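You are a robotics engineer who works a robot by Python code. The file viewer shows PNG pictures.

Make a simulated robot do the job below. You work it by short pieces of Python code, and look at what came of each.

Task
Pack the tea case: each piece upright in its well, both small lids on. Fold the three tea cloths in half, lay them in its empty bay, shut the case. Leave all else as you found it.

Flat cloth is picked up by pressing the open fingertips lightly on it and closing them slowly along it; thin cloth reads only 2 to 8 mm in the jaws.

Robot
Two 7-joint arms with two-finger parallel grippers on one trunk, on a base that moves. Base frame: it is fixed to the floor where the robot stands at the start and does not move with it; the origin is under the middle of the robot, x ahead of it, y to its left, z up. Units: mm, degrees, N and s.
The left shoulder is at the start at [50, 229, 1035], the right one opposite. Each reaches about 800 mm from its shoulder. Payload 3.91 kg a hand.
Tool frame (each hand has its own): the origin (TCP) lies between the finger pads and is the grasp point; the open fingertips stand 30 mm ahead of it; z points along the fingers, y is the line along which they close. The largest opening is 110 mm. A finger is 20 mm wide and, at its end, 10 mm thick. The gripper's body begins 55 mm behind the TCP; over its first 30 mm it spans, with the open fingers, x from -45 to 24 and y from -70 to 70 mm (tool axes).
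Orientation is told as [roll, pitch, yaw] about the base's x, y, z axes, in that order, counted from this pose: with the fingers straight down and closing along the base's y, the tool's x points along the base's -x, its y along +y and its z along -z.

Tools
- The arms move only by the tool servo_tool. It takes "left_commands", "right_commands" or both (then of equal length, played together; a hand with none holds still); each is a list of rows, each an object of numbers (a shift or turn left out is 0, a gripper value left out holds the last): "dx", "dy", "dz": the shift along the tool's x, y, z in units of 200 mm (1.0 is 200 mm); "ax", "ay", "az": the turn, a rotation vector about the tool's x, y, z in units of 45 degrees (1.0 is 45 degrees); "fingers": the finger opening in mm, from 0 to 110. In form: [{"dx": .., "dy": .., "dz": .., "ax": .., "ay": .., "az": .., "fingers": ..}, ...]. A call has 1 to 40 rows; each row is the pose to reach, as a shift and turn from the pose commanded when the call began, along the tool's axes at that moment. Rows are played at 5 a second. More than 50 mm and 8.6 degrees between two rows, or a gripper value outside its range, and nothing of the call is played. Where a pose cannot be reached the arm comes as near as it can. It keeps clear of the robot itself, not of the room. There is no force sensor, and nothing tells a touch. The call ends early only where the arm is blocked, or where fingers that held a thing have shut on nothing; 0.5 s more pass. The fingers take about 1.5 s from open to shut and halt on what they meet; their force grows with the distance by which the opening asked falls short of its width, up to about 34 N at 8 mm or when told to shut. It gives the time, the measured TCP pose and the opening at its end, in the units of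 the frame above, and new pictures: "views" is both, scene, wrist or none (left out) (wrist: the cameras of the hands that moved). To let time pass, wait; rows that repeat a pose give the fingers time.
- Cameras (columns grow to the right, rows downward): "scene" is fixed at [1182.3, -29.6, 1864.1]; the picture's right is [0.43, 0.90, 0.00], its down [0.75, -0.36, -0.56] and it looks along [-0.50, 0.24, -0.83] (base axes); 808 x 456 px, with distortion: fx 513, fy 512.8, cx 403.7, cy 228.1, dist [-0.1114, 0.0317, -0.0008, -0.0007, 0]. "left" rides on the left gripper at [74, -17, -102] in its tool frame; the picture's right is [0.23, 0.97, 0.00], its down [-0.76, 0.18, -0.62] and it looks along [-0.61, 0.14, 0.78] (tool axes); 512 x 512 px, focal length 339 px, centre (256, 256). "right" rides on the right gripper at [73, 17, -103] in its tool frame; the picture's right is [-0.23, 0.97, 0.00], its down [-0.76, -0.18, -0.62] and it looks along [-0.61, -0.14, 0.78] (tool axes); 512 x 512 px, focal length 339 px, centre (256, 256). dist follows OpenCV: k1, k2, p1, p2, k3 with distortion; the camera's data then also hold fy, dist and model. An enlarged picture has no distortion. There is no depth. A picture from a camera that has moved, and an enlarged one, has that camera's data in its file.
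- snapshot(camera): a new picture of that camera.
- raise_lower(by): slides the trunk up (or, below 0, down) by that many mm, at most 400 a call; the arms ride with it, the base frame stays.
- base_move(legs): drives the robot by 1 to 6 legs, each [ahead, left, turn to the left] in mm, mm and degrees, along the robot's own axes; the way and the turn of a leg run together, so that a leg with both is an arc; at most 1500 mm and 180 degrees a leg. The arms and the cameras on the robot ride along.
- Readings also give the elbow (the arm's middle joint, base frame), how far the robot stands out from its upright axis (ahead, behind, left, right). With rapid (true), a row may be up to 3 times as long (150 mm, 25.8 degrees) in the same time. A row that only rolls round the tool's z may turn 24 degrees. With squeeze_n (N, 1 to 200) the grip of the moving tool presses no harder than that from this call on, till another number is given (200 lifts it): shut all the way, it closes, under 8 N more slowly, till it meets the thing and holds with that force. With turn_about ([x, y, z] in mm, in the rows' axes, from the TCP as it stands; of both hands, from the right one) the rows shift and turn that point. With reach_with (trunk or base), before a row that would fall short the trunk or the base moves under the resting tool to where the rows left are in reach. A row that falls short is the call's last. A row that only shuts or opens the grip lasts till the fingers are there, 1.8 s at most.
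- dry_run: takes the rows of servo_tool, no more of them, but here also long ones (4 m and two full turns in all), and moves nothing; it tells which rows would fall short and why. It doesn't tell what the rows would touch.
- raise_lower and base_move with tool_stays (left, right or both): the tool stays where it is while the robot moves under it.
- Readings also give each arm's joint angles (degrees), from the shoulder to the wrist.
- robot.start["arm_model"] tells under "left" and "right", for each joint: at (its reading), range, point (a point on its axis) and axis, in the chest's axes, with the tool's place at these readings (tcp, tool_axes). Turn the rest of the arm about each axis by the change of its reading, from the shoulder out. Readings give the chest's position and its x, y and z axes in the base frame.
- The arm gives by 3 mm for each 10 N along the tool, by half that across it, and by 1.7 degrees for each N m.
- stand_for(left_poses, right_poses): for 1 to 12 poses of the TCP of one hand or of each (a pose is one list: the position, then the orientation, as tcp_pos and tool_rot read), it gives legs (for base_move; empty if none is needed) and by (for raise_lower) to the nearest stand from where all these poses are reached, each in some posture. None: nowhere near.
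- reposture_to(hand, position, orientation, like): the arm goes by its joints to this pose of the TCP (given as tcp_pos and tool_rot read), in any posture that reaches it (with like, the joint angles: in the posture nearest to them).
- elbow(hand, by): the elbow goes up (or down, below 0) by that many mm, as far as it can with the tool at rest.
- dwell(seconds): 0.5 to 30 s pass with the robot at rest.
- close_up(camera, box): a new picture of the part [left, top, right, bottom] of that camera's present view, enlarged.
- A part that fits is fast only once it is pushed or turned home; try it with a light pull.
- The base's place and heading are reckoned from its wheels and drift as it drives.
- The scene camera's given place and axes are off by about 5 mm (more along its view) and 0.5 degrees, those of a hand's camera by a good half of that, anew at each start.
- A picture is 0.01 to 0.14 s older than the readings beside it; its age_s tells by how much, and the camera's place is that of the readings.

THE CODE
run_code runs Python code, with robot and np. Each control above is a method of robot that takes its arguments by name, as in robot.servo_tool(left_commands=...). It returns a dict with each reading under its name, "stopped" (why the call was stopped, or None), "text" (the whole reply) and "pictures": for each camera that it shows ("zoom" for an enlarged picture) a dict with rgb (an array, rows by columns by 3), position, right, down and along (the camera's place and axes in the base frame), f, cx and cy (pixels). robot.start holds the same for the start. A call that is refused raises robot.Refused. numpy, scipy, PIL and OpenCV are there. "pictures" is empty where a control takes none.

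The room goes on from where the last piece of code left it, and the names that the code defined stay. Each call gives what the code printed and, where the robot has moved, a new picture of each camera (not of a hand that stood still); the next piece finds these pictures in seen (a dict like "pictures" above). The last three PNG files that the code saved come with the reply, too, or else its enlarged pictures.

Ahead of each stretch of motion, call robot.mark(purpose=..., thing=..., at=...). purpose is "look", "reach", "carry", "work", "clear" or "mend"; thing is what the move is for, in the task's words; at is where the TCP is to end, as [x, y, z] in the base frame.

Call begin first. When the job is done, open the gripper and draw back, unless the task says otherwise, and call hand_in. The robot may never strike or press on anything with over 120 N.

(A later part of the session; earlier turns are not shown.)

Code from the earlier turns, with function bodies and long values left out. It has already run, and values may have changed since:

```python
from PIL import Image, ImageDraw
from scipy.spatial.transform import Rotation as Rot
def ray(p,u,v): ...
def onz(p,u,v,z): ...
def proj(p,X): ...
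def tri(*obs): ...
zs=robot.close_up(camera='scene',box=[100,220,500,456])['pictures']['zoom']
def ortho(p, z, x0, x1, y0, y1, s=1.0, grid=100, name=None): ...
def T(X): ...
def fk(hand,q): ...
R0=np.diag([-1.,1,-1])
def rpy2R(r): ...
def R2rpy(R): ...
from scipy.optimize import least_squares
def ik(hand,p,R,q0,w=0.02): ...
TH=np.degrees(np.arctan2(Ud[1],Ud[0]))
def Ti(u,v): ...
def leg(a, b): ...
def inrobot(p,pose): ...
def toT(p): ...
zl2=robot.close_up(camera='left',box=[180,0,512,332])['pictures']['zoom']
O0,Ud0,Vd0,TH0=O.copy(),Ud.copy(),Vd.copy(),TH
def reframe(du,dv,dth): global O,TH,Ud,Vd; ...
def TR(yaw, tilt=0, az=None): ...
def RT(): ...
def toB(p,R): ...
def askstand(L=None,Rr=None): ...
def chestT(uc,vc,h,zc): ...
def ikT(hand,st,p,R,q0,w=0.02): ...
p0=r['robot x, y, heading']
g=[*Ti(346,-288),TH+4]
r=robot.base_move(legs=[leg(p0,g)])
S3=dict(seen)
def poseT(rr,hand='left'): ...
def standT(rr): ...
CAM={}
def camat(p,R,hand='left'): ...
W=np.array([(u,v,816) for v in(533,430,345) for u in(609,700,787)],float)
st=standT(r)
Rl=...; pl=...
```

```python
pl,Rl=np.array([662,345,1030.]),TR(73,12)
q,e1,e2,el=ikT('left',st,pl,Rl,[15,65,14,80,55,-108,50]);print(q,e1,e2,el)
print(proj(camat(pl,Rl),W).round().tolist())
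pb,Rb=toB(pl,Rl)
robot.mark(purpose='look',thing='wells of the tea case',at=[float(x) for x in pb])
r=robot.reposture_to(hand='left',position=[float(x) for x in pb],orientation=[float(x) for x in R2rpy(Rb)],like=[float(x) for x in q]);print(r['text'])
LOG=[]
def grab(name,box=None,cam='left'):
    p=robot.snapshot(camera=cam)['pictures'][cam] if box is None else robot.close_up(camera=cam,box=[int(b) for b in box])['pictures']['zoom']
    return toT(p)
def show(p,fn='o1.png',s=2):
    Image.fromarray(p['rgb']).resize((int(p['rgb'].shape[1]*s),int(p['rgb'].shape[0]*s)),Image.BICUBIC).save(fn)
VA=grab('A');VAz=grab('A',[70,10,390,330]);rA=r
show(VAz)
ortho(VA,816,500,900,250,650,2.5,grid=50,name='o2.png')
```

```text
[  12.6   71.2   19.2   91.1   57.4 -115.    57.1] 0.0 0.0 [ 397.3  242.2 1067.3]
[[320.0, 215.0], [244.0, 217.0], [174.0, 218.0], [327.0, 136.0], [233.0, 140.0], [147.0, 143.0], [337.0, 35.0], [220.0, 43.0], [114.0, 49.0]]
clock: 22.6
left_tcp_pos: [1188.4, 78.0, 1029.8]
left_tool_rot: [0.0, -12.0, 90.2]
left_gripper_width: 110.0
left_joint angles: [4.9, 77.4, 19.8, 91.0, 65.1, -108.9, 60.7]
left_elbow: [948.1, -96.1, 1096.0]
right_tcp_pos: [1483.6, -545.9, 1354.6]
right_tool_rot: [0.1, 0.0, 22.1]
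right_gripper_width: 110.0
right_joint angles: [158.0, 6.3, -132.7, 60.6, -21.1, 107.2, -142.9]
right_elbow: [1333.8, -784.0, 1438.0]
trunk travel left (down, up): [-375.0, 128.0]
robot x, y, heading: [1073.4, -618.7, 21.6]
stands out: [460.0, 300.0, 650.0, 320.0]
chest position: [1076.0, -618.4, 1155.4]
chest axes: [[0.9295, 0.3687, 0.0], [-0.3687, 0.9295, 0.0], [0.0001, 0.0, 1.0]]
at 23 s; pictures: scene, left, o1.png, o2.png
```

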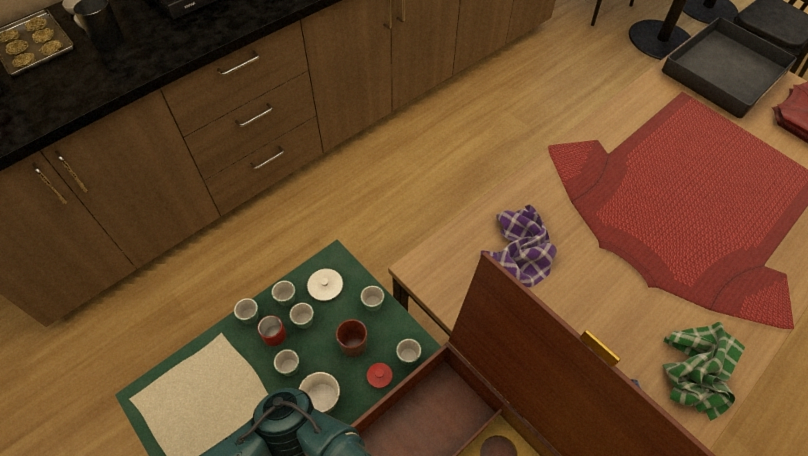

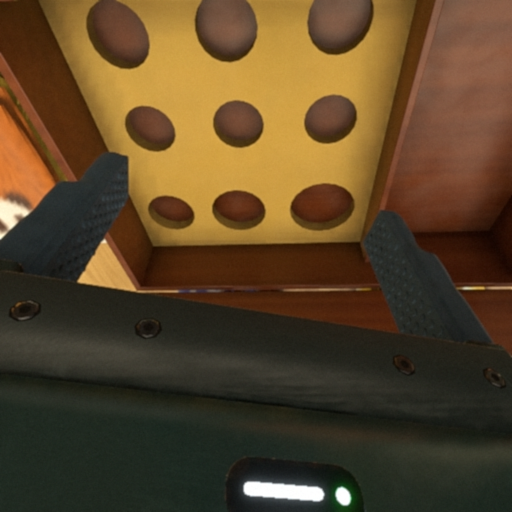

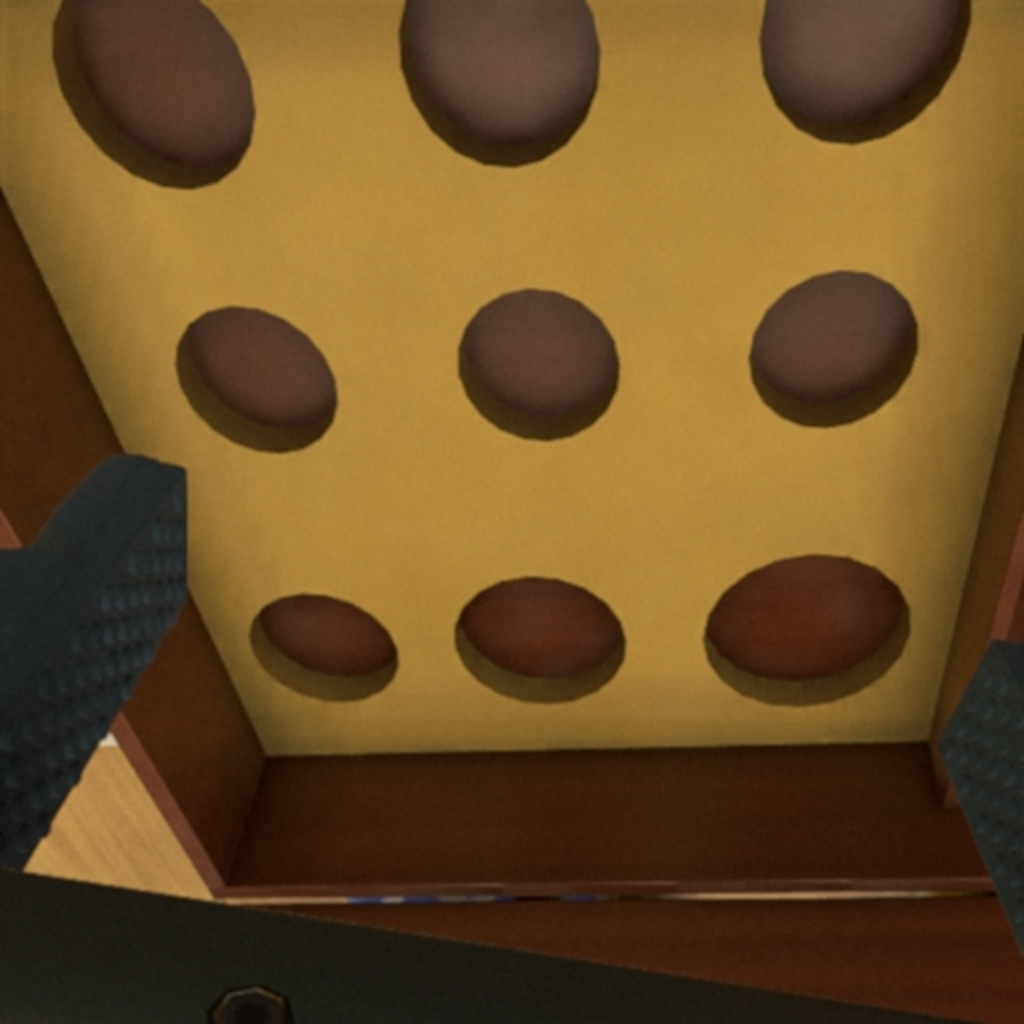

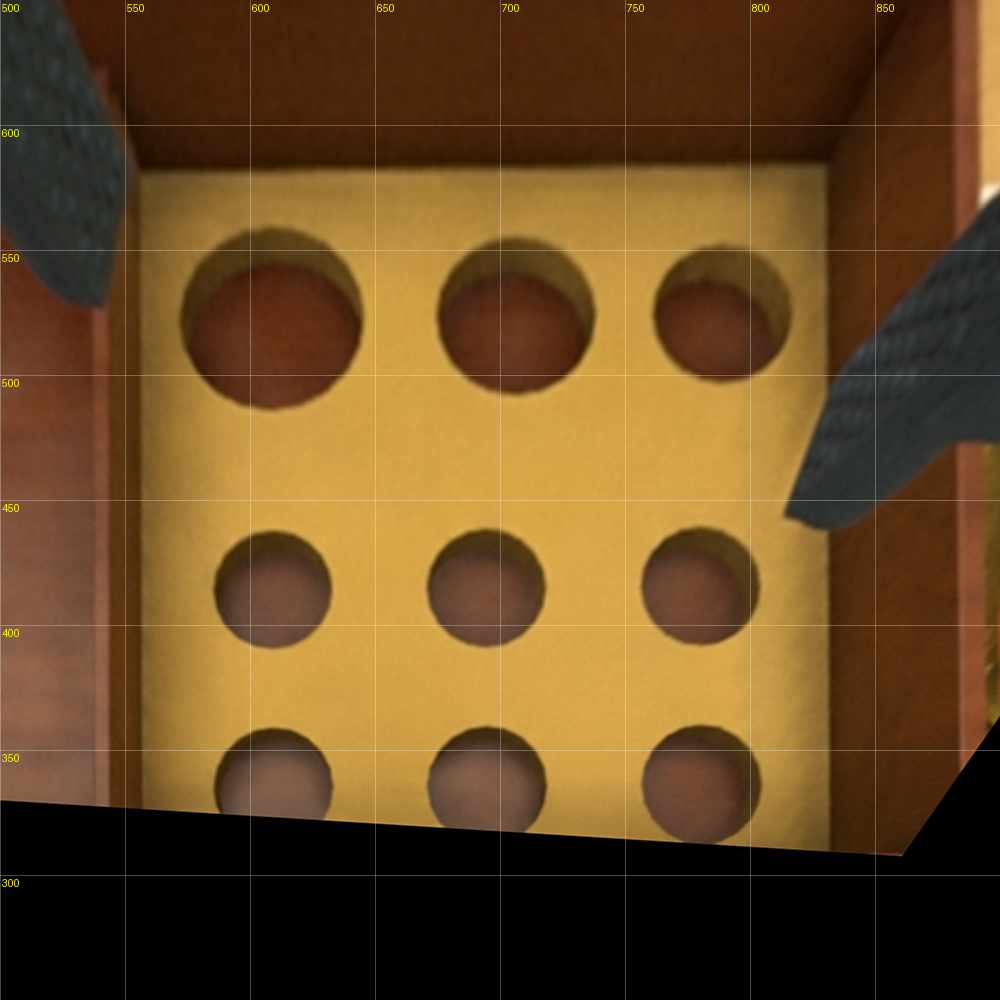

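```python
from scipy.ndimage import map_coordinates, gaussian_filter
def circ(c,rad,ang,n=None):
    P=np.stack([np.cos(ang)*rad,np.sin(ang)*rad,np.zeros_like(ang)],1)
    if n is not None: P=P@Rot.from_rotvec([n[0],n[1],0]).as_matrix().T
    return P+np.array(c,float)
def edges(p,c,rad,rng=3.0,pol=0,chan=None,N=90,n=None,minG=2.0):
    # edge points near a circle; pol>0: brighter outside
    im=p['rgb'].astype(float)
    g=gaussian_filter(im@np.array(chan if chan is not None else [1/3]*3),0.8)
    ang=np.linspace(0,2*np.pi,N,endpoint=False);ts=np.linspace(-rng,rng,41);out=[]
    UV=np.stack([proj(p,circ(c,rad+t,ang,n)) for t in ts],1)
    H,Wd=g.shape
    for i in range(N):
        uv=UV[i]
        if uv.min()<1 or uv[:,0].max()>Wd-2 or uv[:,1].max()>H-2: continue
        pr=map_coordinates(g,[uv[:,1]-.5,uv[:,0]-.5],order=1)
        d=np.gradient(gaussian_filter(pr,1.0))/(ts[1]-ts[0]);d=np.abs(d) if pol==0 else d*pol
        k=int(np.argmax(d))
        if 0<k<40 and d[k]>minG:
            den=d[k-1]-2*d[k]+d[k+1];o=0.5*(d[k-1]-d[k+1])/den if den else 0
            out.append(uv[k]+o*(uv[k+1]-uv[k-1])/2)
    return np.array(out).reshape(-1,2)
def backz(p,uv,z):
    d=((uv[:,0]-p['cx'])/p['f'])[:,None]*p['right']+((uv[:,1]-p['cy'])/p['f'])[:,None]*p['down']+p['along']
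    return p['position']+d*((z-p['position'][2])/d[:,2])[:,None]
def fitc(views,c,rad,fix='z',rng=(4,2,1.2),pol=0,chan=None,minG=2.0,ret=False):
    x=np.array([*c,rad],float);free=[i for i,k in enumerate('xyzr') if k not in fix]
    for g in rng:
        E=[edges(p,x[:3],x[3],g,pol,chan,minG=minG) for p in views]
        def res(y):
            xx=x.copy();xx[free]=y
            return np.concatenate([np.linalg.norm(backz(p,e,xx[2])[:,:2]-xx[:2],axis=1)-xx[3] for p,e in zip(views,E) if len(e)])
        s=least_squares(res,x[free],loss='cauchy',f_scale=g/6);x[free]=s.x
    info=(int((np.abs(s.fun)<.5).sum()),round(float(np.median(np.abs(s.fun))),2))
    return (x,info,E) if ret else (x,info)
def draw(p,circles,fn='o1.png',s=2,pts=()):
    I=Image.fromarray(p['rgb']).resize((int(p['rgb'].shape[1]*s),int(p['rgb'].shape[0]*s)),Image.BICUBIC);D=ImageDraw.Draw(I)
    for x in circles:
        for u,v in proj(p,circ(x[:3],x[3],np.linspace(0,2*np.pi,48,endpoint=False)))*s: D.ellipse([u-1,v-1,u+1,v+1],fill=(0,255,255))
    for X in pts:
        u,v=proj(p,X)[0]*s;D.line([u-6,v,u+6,v],fill=(255,0,255));D.line([u,v-6,u,v+6],fill=(255,0,255))
    I.save(fn)
W0=dict(B=(609,523,36.5),P=(706,524,31.5),C=(789,525,27.5),w4=(609,414,23.5),w5=(695,415,23.5),w6=(780,416,23.5),w1=(609,335,23.5),w2=(695,336,23.5),w3=(781,336,23.5))
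VAt=grab('A',[70,0,390,320])
WA={}
for k,(u,v,rr) in W0.items():
    WA[k],i=fitc([VAt],(u,v,816),rr,pol=1,chan=[.5,.5,0]);print(k,WA[k],i)
V3=toT(S3['left']);V2=toT(zl2)
for k in('w5','w6'):
    x,i=fitc([V3],(WA[k][0],WA[k][1]+8,816),23.5,pol=1,chan=[.5,.5,0],rng=(10,5,3));print('S3',k,x,i)
    print(tri((V3,*proj(V3,x[:3])[0]),(VAt,*proj(VAt,WA[k][:3])[0])))
# vertical corner
for zz in (816,822):
    b=onz(VAz,267/2,757/2,zz);o,d=ray(VAz,229/2,886/2);t=((b-o)[:2]@d[:2])/(d[:2]@d[:2]);print('corner',b,o+t*d)
    b=onz(VAz,930/2,742/2,zz);o,d=ray(VAz,945/2,808/2);t=((b-o)[:2]@d[:2])/(d[:2]@d[:2]);print('divider',b,o+t*d)
    # well depth
    b=onz(VAz,543/2,702/2,zz);o,d=ray(VAz,543/2,678/2);t=((b-o)[:2]@d[:2])/(d[:2]@d[:2]);print('well',b,o+t*d)
zf=grab('f',[0,130,170,300]);show(zf,'o2.png')
zg=grab('f',[342,190,512,360]);show(zg,'o3.png')
draw(VAt,WA.values())
```

```text
B [608.2 523.4 816.   36.9] (85, 0.18)
P [706.  524.4 816.   31.8] (87, 0.14)
C [788.6 525.3 816.   27.8] (87, 0.16)
w4 [608.7 414.6 816.   23.7] (90, 0.1)
w5 [694.1 415.3 816.   23.8] (90, 0.1)
w6 [780.  416.1 816.   23.9] (90, 0.09)
w1 [609.  335.4 816.   23.9] (59, 0.08)
w2 [694.5 336.  816.   23.9] (67, 0.07)
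w3 [780.4 336.6 816.   24. ] (79, 0.08)
S3 w5 [689.1 425.  816.   23. ] (68, 0.24)
(array([685.4, 385.4, 869.5]), [1.1, 1.1])
S3 w6 [774.  425.5 816.   23. ] (62, 0.34)
(array([764.8, 396.4, 853.4]), [1.1, 1.1])
corner [830.1 585.4 816. ] [829.1 586.  882.1]
divider [554.6 581.9 816. ] [554.1 581.8 850.1]
well [708.3 555.1 816. ] [709.3 554.9 802.7]
corner [826.5 578.7 822. ] [825.5 579.2 886.8]
divider [556.5 575.3 822. ] [556.  575.1 855.4]
well [707.1 549.  822. ] [708.1 548.8 809. ]
at 23 s; pictures: o2.png, o3.png, o1.png
```

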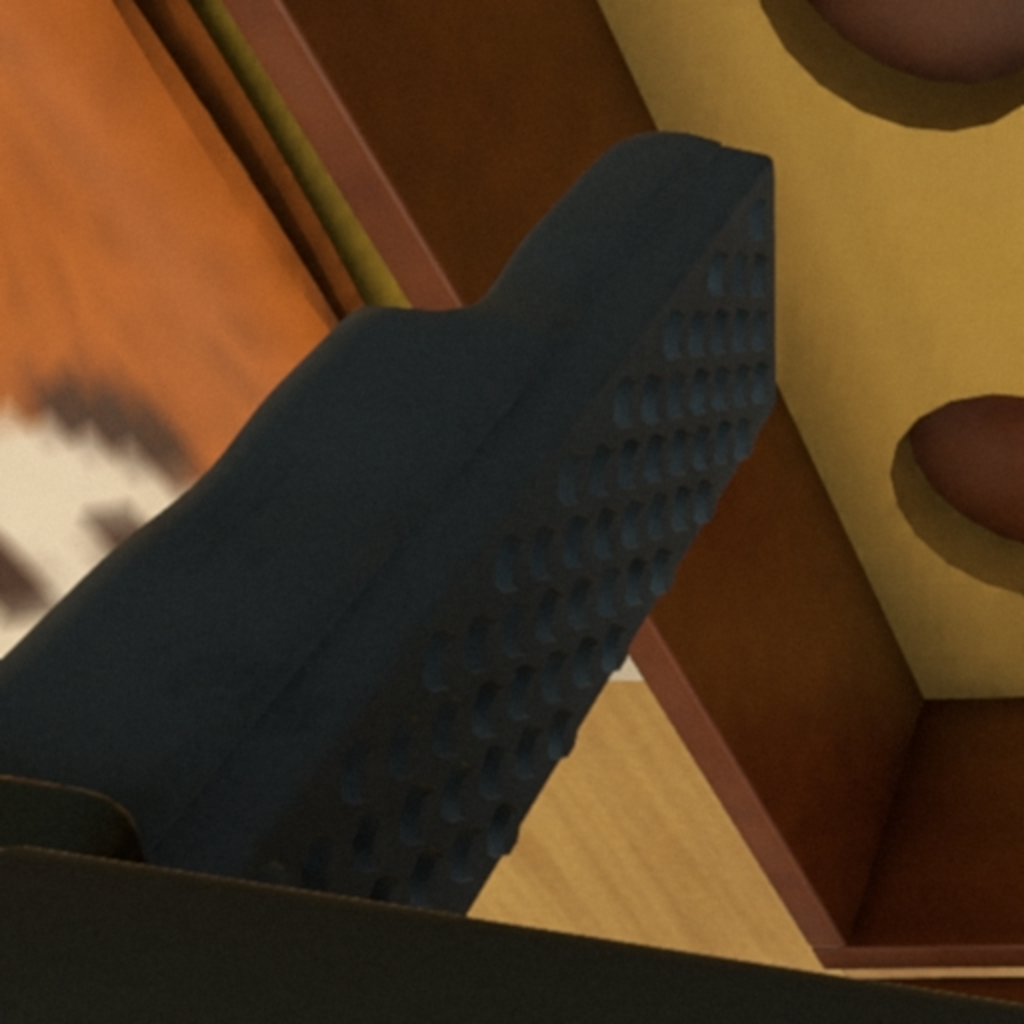

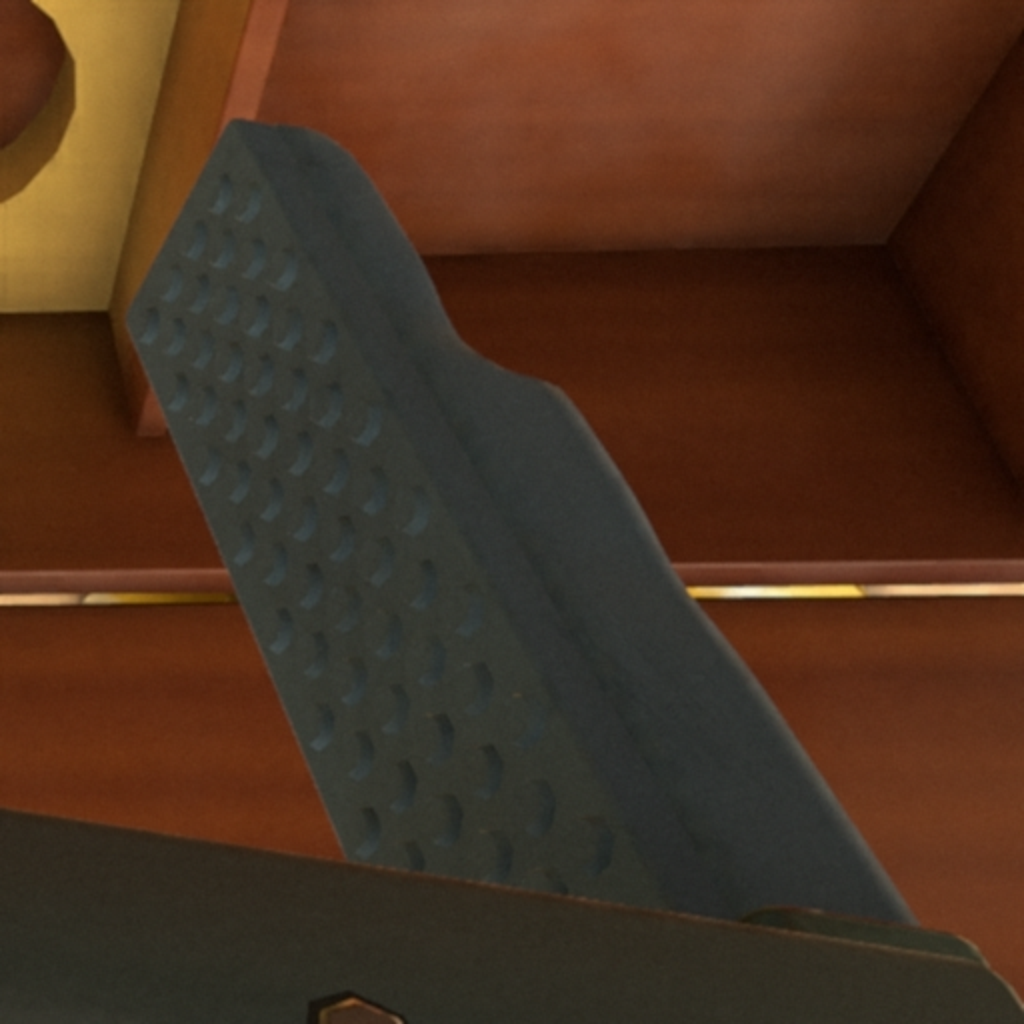

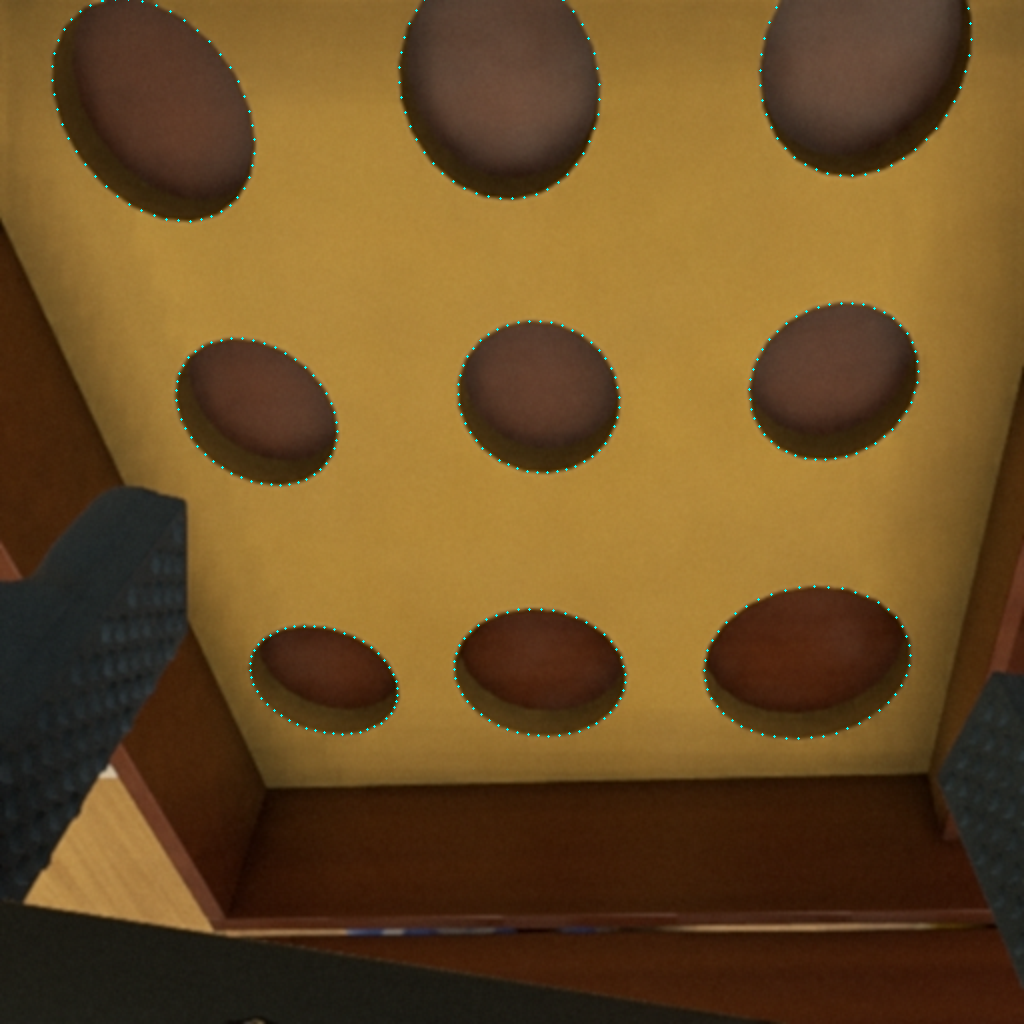

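```python
def intool(p,rr,hand='left'):
    c,R=poseT(rr,hand);q=dict(p);q['position']=R.T@(p['position']-c)
    for k in('right','down','along'):q[k]=R.T@p[k]
    return q
def onplane(p,u,v,ax,val):
    o,d=ray(p,u,v);return o+d*(val-o[ax])/d[ax]
F=intool(zf,rA);G=intool(zg,rA)
print('left-in-picture finger: pad face')
for uv in[(772,160),(775,400),(470,912),(270,830)]: print(uv,onplane(F,uv[0]/2,uv[1]/2,1,-55),onplane(F,uv[0]/2,uv[1]/2,2,30))
print('outline on x=10')
for uv in[(772,160),(720,143),(650,133),(560,200),(480,305),(370,308),(270,390),(180,495),(0,660),(0,778),(110,795)]: print(uv,onplane(F,uv[0]/2,uv[1]/2,0,10))
print('right-in-picture finger')
for uv in[(235,122),(128,320),(345,856),(670,900)]: print(uv,onplane(G,uv[0]/2,uv[1]/2,1,55),onplane(G,uv[0]/2,uv[1]/2,2,30))
for uv in[(235,122),(300,127),(345,150),(460,340),(555,385),(690,595),(915,920),(1020,1000)]: print(uv,onplane(G,uv[0]/2,uv[1]/2,0,10))
```

```text
left-in-picture finger: pad face
(772, 160) [  8.7 -55.   30.9] [  9.1 -54.8  30. ]
(775, 400) [-10.3 -55.   31.4] [ -9.4 -54.6  30. ]
(470, 912) [-10.7 -55.  -23.1] [-67.2 -80.8  30. ]
(270, 830) [  8.7 -55.  -38.6] [-61.1 -96.5  30. ]
outline on x=10
(772, 160) [ 10.  -54.2  28.1]
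(720, 143) [ 10.  -57.8  29. ]
(650, 133) [ 10.  -62.   28.3]
(560, 200) [ 10.  -63.5  16.8]
(480, 305) [ 10.  -62.8   2.8]
(370, 308) [ 10.  -67.5   0.3]
(270, 390) [ 10.  -68.3  -9.3]
(180, 495) [ 10.  -67.7 -19.3]
(0, 660) [ 10.  -68.2 -32.7]
(0, 778) [ 10.  -64.4 -39.5]
(110, 795) [ 10.  -60.4 -39.4]
right-in-picture finger
(235, 122) [ 9.9 55.  28.3] [ 9.1 55.9 30. ]
(128, 320) [-8.8 55.  28.5] [-9.8 55.8 30. ]
(345, 856) [ -9.5  55.  -24.3] [-67.1 105.1  30. ]
(670, 900) [  9.9  55.  -42. ] [-66.  141.2  30. ]
(235, 122) [10.  54.9 28.1]
(300, 127) [10.  60.6 29.5]
(345, 150) [10.  63.5 27.4]
(460, 340) [10.  63.1  3.9]
(555, 385) [10.  68.5  0.7]
(690, 595) [ 10.   68.1 -18.6]
(915, 920) [ 10.   68.7 -40.9]
(1020, 1000) [ 10.   71.8 -44.9]
at 23 s; pictures: none, as the robot has not moved
```

```python
from scipy.spatial.transform import Slerp
CMD={'left':(pl.copy(),Rl.copy(),110.),'right':(*poseT(r,'right'),110.)}
def dense(start,wps,v=42.,w=7.):
    # wps: (p,R,fingers[,speed]); returns fine samples (0.05 row apart)
    P=[np.array(start[0],float)];Rs=[start[1]];Fg=[start[2]];ts=[0.]
    for wp in wps:
        p=np.array(wp[0],float);R=wp[1] if wp[1] is not None else Rs[-1];f=wp[2] if len(wp)>2 and wp[2] is not None else Fg[-1]
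        vv=wp[3] if len(wp)>3 else v
        a=np.degrees(Rot.from_matrix(R@Rs[-1].T).magnitude())
        ts.append(ts[-1]+max(np.linalg.norm(p-P[-1])/vv,a/w,0.05));P.append(p);Rs.append(R);Fg.append(f)
    return np.array(ts),np.array(P),Slerp(ts,Rot.from_matrix(np.array(Rs))),np.array(Fg)
def sample(start,wps,v=42.,w=7.,sm=1.6,n=None):
    ts,P,SL,Fg=dense(start,wps,v,w);Tt=ts[-1]
    if n is None:n=int(np.ceil(Tt+sm-1e-6))
    out=[]
    for i in range(1,n+1):
        t=np.clip(i*(Tt+sm)/n-np.linspace(0,sm,15),0,Tt)
        out.append((np.array([np.interp(t,ts,P[:,k]).mean() for k in range(3)]),SL(t).mean().as_matrix(),float(np.interp(t[0],ts,Fg))))
    return out
def rows(hand,poses):
    p0,Rr,_=CMD[hand];out=[]
    for p,R,f in poses:
        d=Rr.T@(p-p0)/200;a=np.degrees(Rot.from_matrix(Rr.T@R).as_rotvec())/45
        out.append(dict(dx=float(d[0]),dy=float(d[1]),dz=float(d[2]),ax=float(a[0]),ay=float(a[1]),az=float(a[2]),fingers=float(np.clip(f,0,110))))
    return out
def brief(rr,hand='left'):
    p,R=poseT(rr,hand);e=np.degrees(Rot.from_matrix(R@CMD[hand][1].T).magnitude())
    print(f"t={rr['clock']} {hand} tcp",p,'err',p-CMD[hand][0],round(e,1),'w',rr[hand+'_gripper_width'],'q',np.array(rr[hand+'_joint angles']).round(),'elb',T(rr[hand+'_elbow']).round(),'chest z',rr['chest position'][2],'STOP '+str(rr['stopped']) if rr['stopped'] else '')
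def play(poses,hand='left',dry=False,**kw):
    global r
    rw=rows(hand,poses)
    if dry: t=robot.dry_run(**{hand+'_commands':rw})['text'];print(len(rw),t);return t
    r=robot.servo_tool(**{hand+'_commands':rw},**kw)
    CMD[hand]=poses[-1]
    brief(r,hand)
    if r['stopped']:
        print(r['text']);CMD[hand]=(*poseT(r,hand),poses[-1][2])
    return r
def go(wps,hand='left',dry=False,v=42.,w=7.,sm=1.6,**kw): return play(sample(CMD[hand],wps,v,w,sm),hand,dry,**kw)
def grip(f,hand='left',**kw): return play([(CMD[hand][0],CMD[hand][1],f)],hand,**kw)
def mark(purpose,thing,p): robot.mark(purpose=purpose,thing=thing,at=[float(x) for x in toB(p,R0)[0]])
def gp(c,R,zt=17): return np.array(c[:3],float)-zt*R[:,2]
up=lambda h:np.array([0,0,float(h)])
Rg=TR(92,14)
hv=gp((294,335,847),Rg)+up(125)
go([(hv,Rg,102)],dry=True)
```

```text
11 every row is in reach
at 23 s; pictures: scene
```

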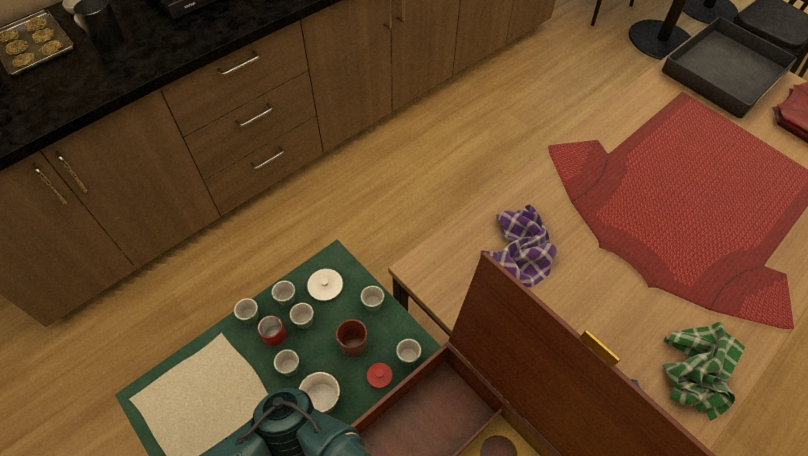

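```python
hv=gp((294,335,847),Rg)+np.array([0,-30,120.])
mark('reach','bowl',hv)
go([(hv,Rg,104)])
def boxfor(hand,c,rad,m=1.25,lo=86):
    cam=camat(*poseT(r,hand),hand);uv=proj(cam,circ(c,rad,np.linspace(0,6.28,24)))
    mid=(uv.min(0)+uv.max(0))/2;h=max((uv.max(0)-uv.min(0)).max()*m/2,lo/2);h=min(h,256)
    mid=np.clip(mid,h,512-h);return [mid[0]-h,mid[1]-h,mid[0]+h,mid[1]+h]
VB=grab('B');rB=r
VBz=grab('B',boxfor('left',(294,335,847),43,1.5))
show(VB,'o1.png');show(VBz,'o2.png')
ortho(VB,847,100,450,250,600,2.8,grid=50,name='o3.png')
```

```text
t=25.2 left tcp [294.5 300.3 983.3] err [ 0.4 -0.5 -0.2] 0.2 w 104.0 q [ -58.   22.   99.  124.   64. -113.   41.] elb [ 132.   58. 1008.] chest z 1154.5
at 25 s; pictures: scene, left, o1.png, o2.png, o3.png
```

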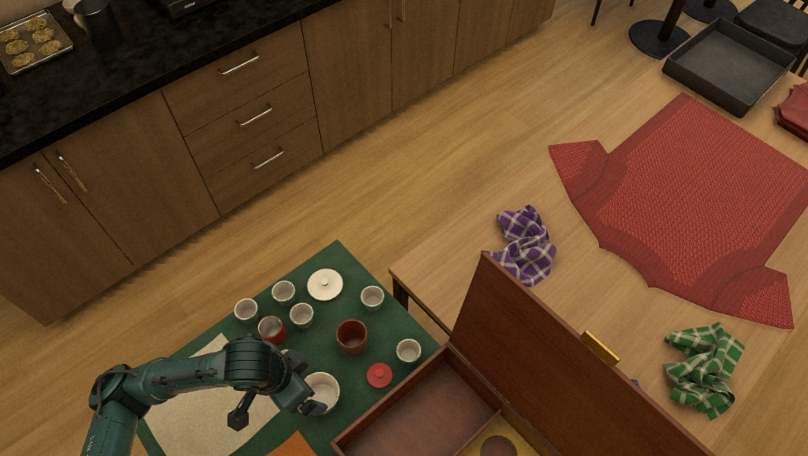

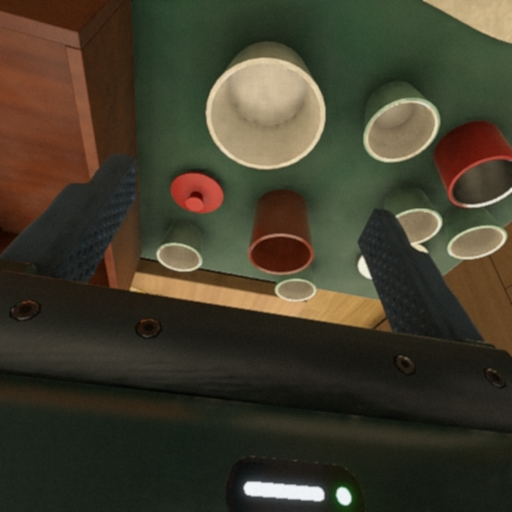

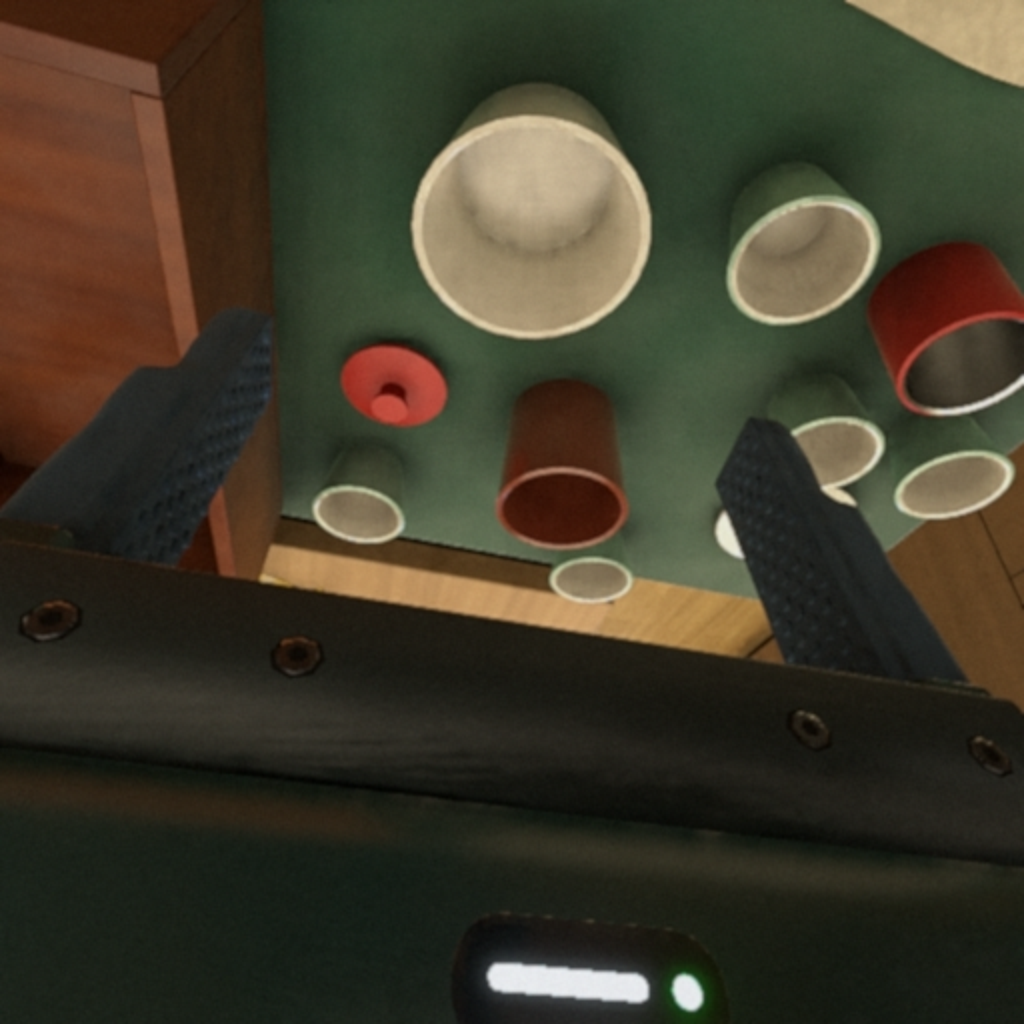

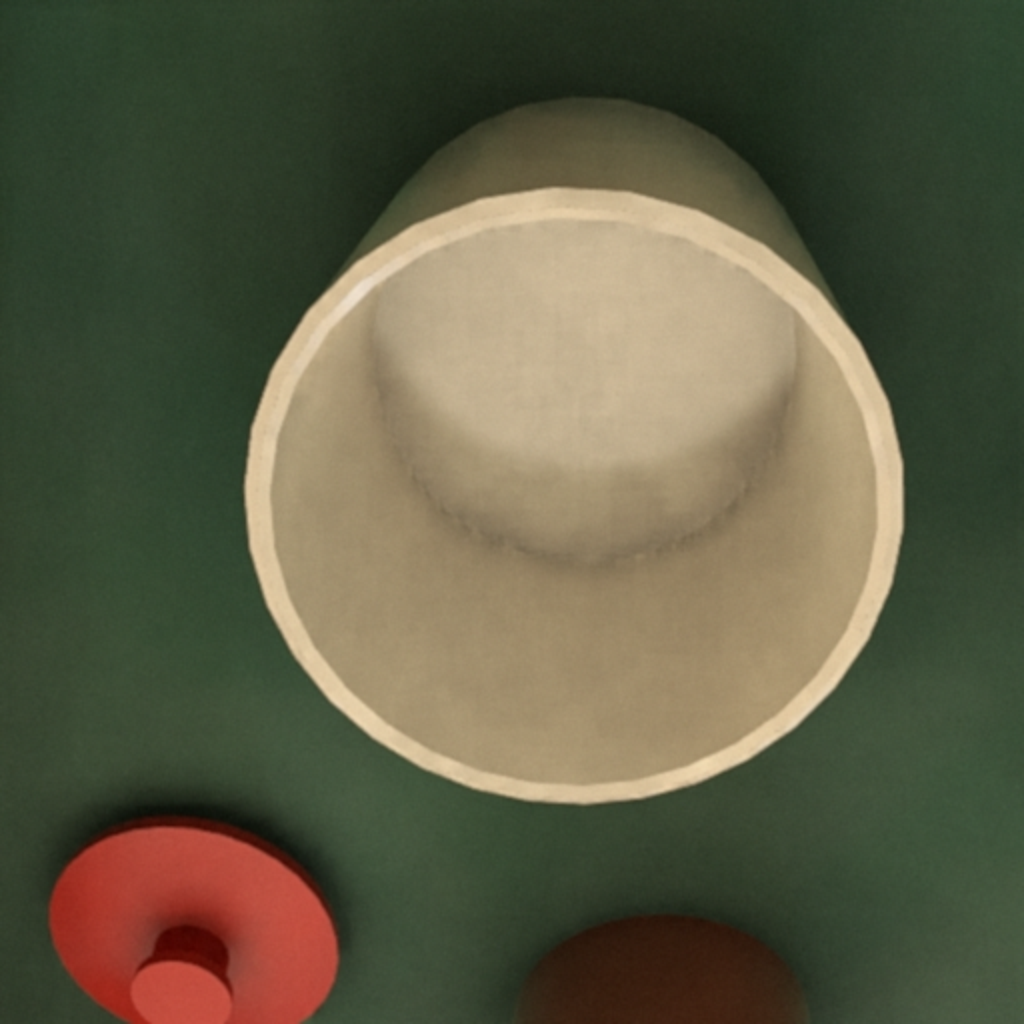

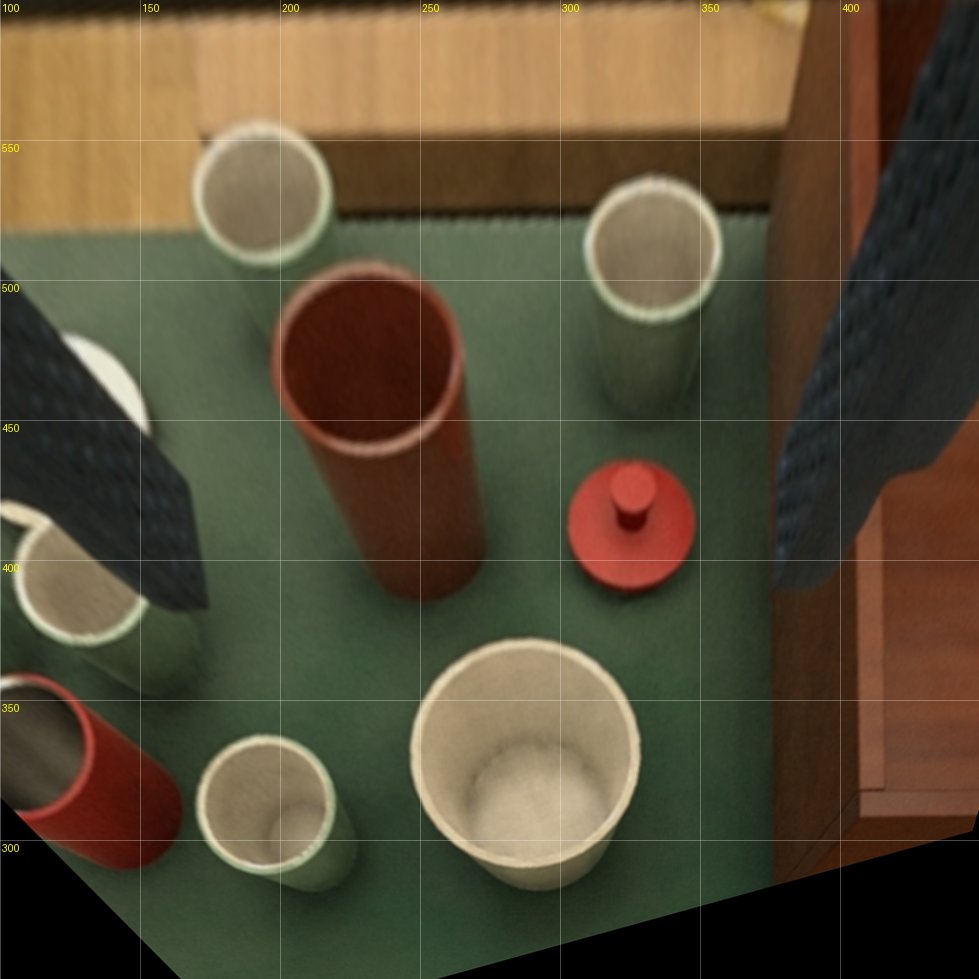

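```python
x,i=fitc([VBz],(287.5,331,847),41,pol=-1,rng=(2,1.2,1));print(x,i)
def foot(p,x,uvs,ztab=791):
    # scale so that the foot circle lies on the table under the rim
    uvs=np.array(uvs,float);c=p['position']
    def res(y):
        s=(c[2]-y[0])/(c[2]-x[2]);cc=c[:2]+(x[:2]-c[:2])*s
        return np.linalg.norm(backz(p,uvs,ztab)[:,:2]-cc,axis=1)-y[1]
    s=least_squares(res,[x[2],x[3]*.7]);k=(c[2]-s.x[0])/(c[2]-x[2])
    return np.r_[c[:2]+(x[:2]-c[:2])*k,s.x[0],x[3]*k],s.x[1],s.fun
print(foot(VBz,x,np.array([(590,97),(520,109),(660,112),(460,140),(720,147),(420,180),(765,190)])/2))
zsT=toT(zs)
# scene (its own frame): sizes at two heights
sc=dict(zs);R_=np.array([[Ud0[0],Ud0[1],0],[Vd0[0],Vd0[1],0],[0,0,1]]);sc['position']=R_@(zs['position']-np.array([*O0,0]))
for k in('right','down','along'):sc[k]=R_@zs[k]
SC={}
for n,(u,v,zz,rr) in dict(a=(35,327,834,26),b=(53,415,834,26),c=(125,414,834,26),d=(193,328,834,26),e=(195,558,834,26),f=(342,537,834,26),bowl=(294,340,847,41),brown=(244,465,860,32),caddy=(113,344,844,26)).items():
    SC[n],i=fitc([sc],(u,v,zz),rr,pol=-1,rng=(3,2,2),chan=[.6,.2,.2]);print(n,SC[n],i)
VBd=grab('B',boxfor('left',(195,313,847),25,2.0))
xd,i=fitc([VBd],(195,313,847),24.5,pol=-1,rng=(2,1.2,1));print(xd,i)
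VBp=grab('B',boxfor('left',(240,440,847),35,2.0))
xp,i=fitc([VBp],(231,472,847),34,pol=-1,rng=(2,1.2,1),chan=[1,0,0]);print(xp,i)
draw(VBd,[xd],'o1.png');draw(VBp,[xp],'o2.png')
```

```text
[287.2 331.3 847.   40.8] (90, 0.05)
(array([286.8, 333.1, 843.8,  41.4]), np.float64(31.082989265210184), array([ 0.2,  0. , -0.1,  0.1, -0.2, -0.1,  0.2]))
a [ 34.8 326.5 834.   26. ] (82, 0.13)
b [ 52.2 415.5 834.   26. ] (87, 0.14)
c [124.8 414.9 834.   26.1] (89, 0.18)
d [193.5 327.3 834.   26. ] (86, 0.13)
e [193.7 559.4 834.   26. ] (86, 0.13)
f [342.1 536.5 834.   26. ] (83, 0.15)
bowl [294.1 340.1 847.   41.3] (89, 0.11)
brown [243.3 464.5 860.   32.1] (81, 0.2)
caddy [110.8 344.  844.   26.1] (78, 0.19)
[194.3 312.9 847.   24.7] (87, 0.03)
[230.4 472.5 847.   34.2] (86, 0.09)
at 25 s; pictures: o1.png, o2.png
```

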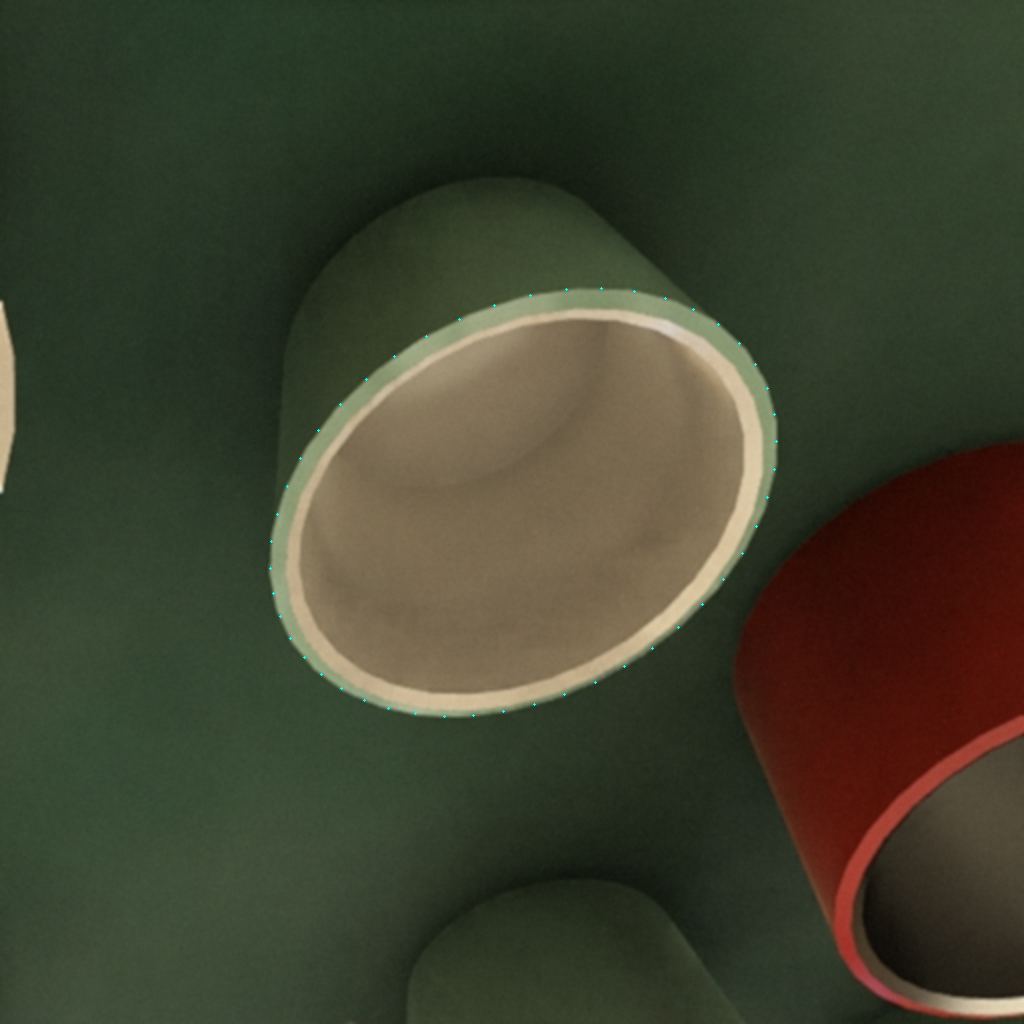

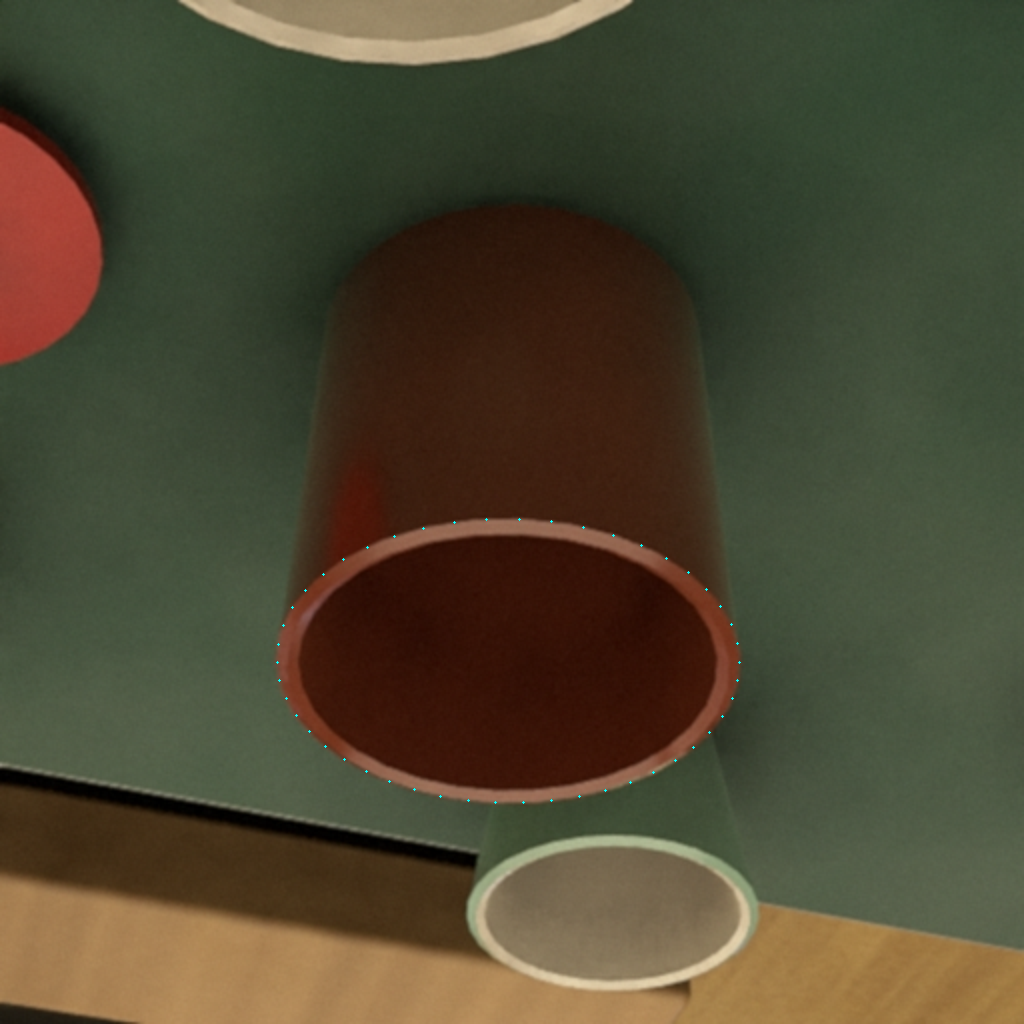

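```python
cb=np.array([286.8,333.1,843.8]);g=gp(cb,Rg,16)
mark('reach','bowl',g)
go([(g+up(45),Rg,104),(g,Rg,104,25)])
VC=grab('C',[70,60,440,430]);rC=r
x2,i=fitc([VC],cb,41.4,fix='r',pol=-1,rng=(3,1.5,1));print(x2,i)
x3,i=fitc([VC,VBz],cb,41.4,fix='',pol=-1,rng=(3,1.5,1));print(x3,i)
p,R=poseT(r);print('in tool',R.T@(x2[:3]-p),R.T@(x3[:3]-p))
draw(VC,[x2])
```

```text
t=26.8 left tcp [287.8 329.4 859.4] err [0.9 0.2 0.1] 0.3 w 104.0 q [-52.  16.  81. 113.  49. -94.  33.] elb [145.  29. 971.] chest z 1154.5 
[288.6 332.9 845.   41.4] (90, 0.07)
[287.1 332.1 845.6  41.1] (119, 0.14)
in tool [ 0.2 -0.9 14.8] [ 0.7  0.6 14.1]
at 27 s; pictures: scene, left, o1.png
```

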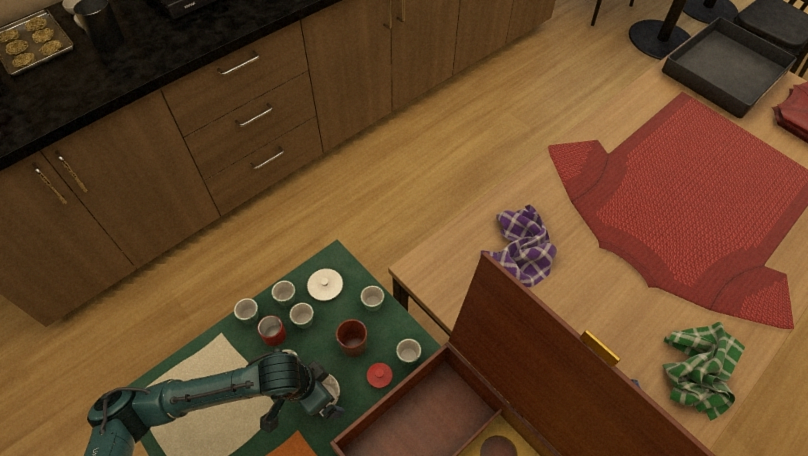

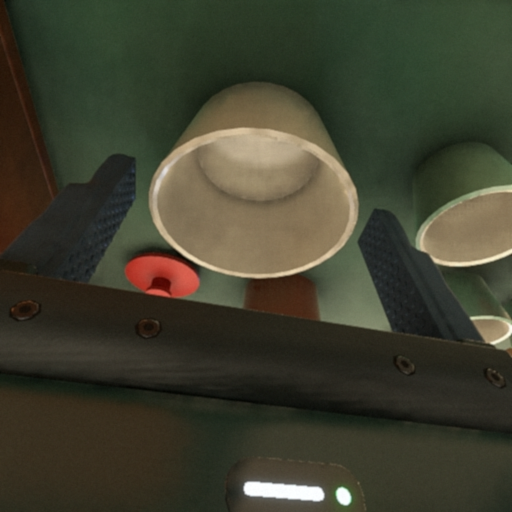

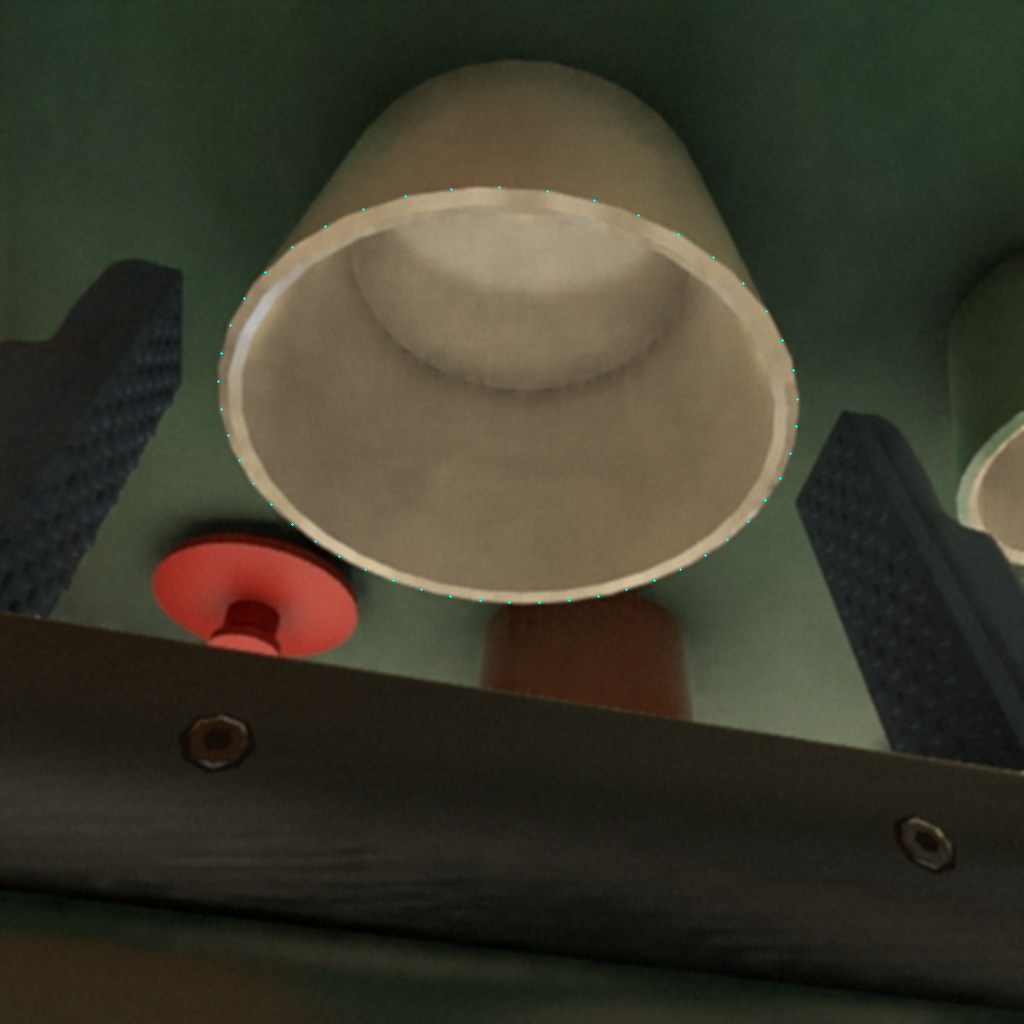

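```python
grip(0,squeeze_n=15)
def heldfit(rad,guess,chan=None,hand='left',m=1.3):
    p,R=poseT(r,hand);c=p+R@guess
    v=grab('h',boxfor(hand,c,rad,m),hand)
    x,i,E=fitc([v],c,rad,fix='r',pol=-1,rng=(3,1.5,1),chan=chan,ret=True);e=E[0]
    def res(y):
        Rn=Rot.from_rotvec([y[3],y[4],0]).as_matrix();n=Rn[:,2]
        d=((e[:,0]-v['cx'])/v['f'])[:,None]*v['right']+((e[:,1]-v['cy'])/v['f'])[:,None]*v['down']+v['along']
        X=v['position']+d*(((y[:3]-v['position'])@n)/(d@n))[:,None]
        return np.linalg.norm(X-y[:3],axis=1)-rad
    s=least_squares(res,[*x[:3],0,0],loss='cauchy',f_scale=.15)
    print('held rim',x,i,'free',s.x[:3],'tilt deg',np.degrees(s.x[3:]),'in tool',R.T@(s.x[:3]-p))
    return s.x,v,R.T@(s.x[:3]-p)
hx,v,ht=heldfit(41.4,np.array([0,0,15.]))
Rp=TR(48,14);pl_=gp((608.2,523.4,856),Rp,15)
w=[(g+up(118),Rg,0),(np.array([*pl_[:2],g[2]+118])-np.array([30,25,0]),Rp,0),(pl_+up(62),Rp,0,30)]
t=go(w,dry=True)
if 'every row' in t and 78<r['left_gripper_width']<86:
    mark('carry','bowl',w[-1][0]);go(w)
    hx,v,ht=heldfit(41.4,ht)
    VD=grab('D',[70,20,440,390]);draw(VD,[WA['B']])
```

```text
t=28.4 left tcp [287.6 328.9 859.7] err [ 0.6 -0.4  0.4] 0.2 w 82.3 q [-52.  16.  81. 114.  49. -95.  34.] elb [145.  29. 971.] chest z 1154.4 
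held rim [286.5 332.3 845.   41.4] (83, 0.1) free [286.5 332.1 845.1] tilt deg [-0.1 -0.2] in tool [ 0.4  0.9 14.9]
15 every row is in reach
t=31.8 left tcp [606.5 521.2 932.3] err [ 0.7  0.5 -0.3] 0.1 w 82.3 q [-52.  93.  38.  46. 101. -67.   1.] elb [ 390.  255. 1160.] chest z 1154.8 
held rim [607.4 524.3 917.5  41.4] (82, 0.13) free [607.2 524.2 917.8] tilt deg [-0.4  0. ] in tool [ 0.8  1.4 14.7]
at 32 s; pictures: scene, left, o1.png
```

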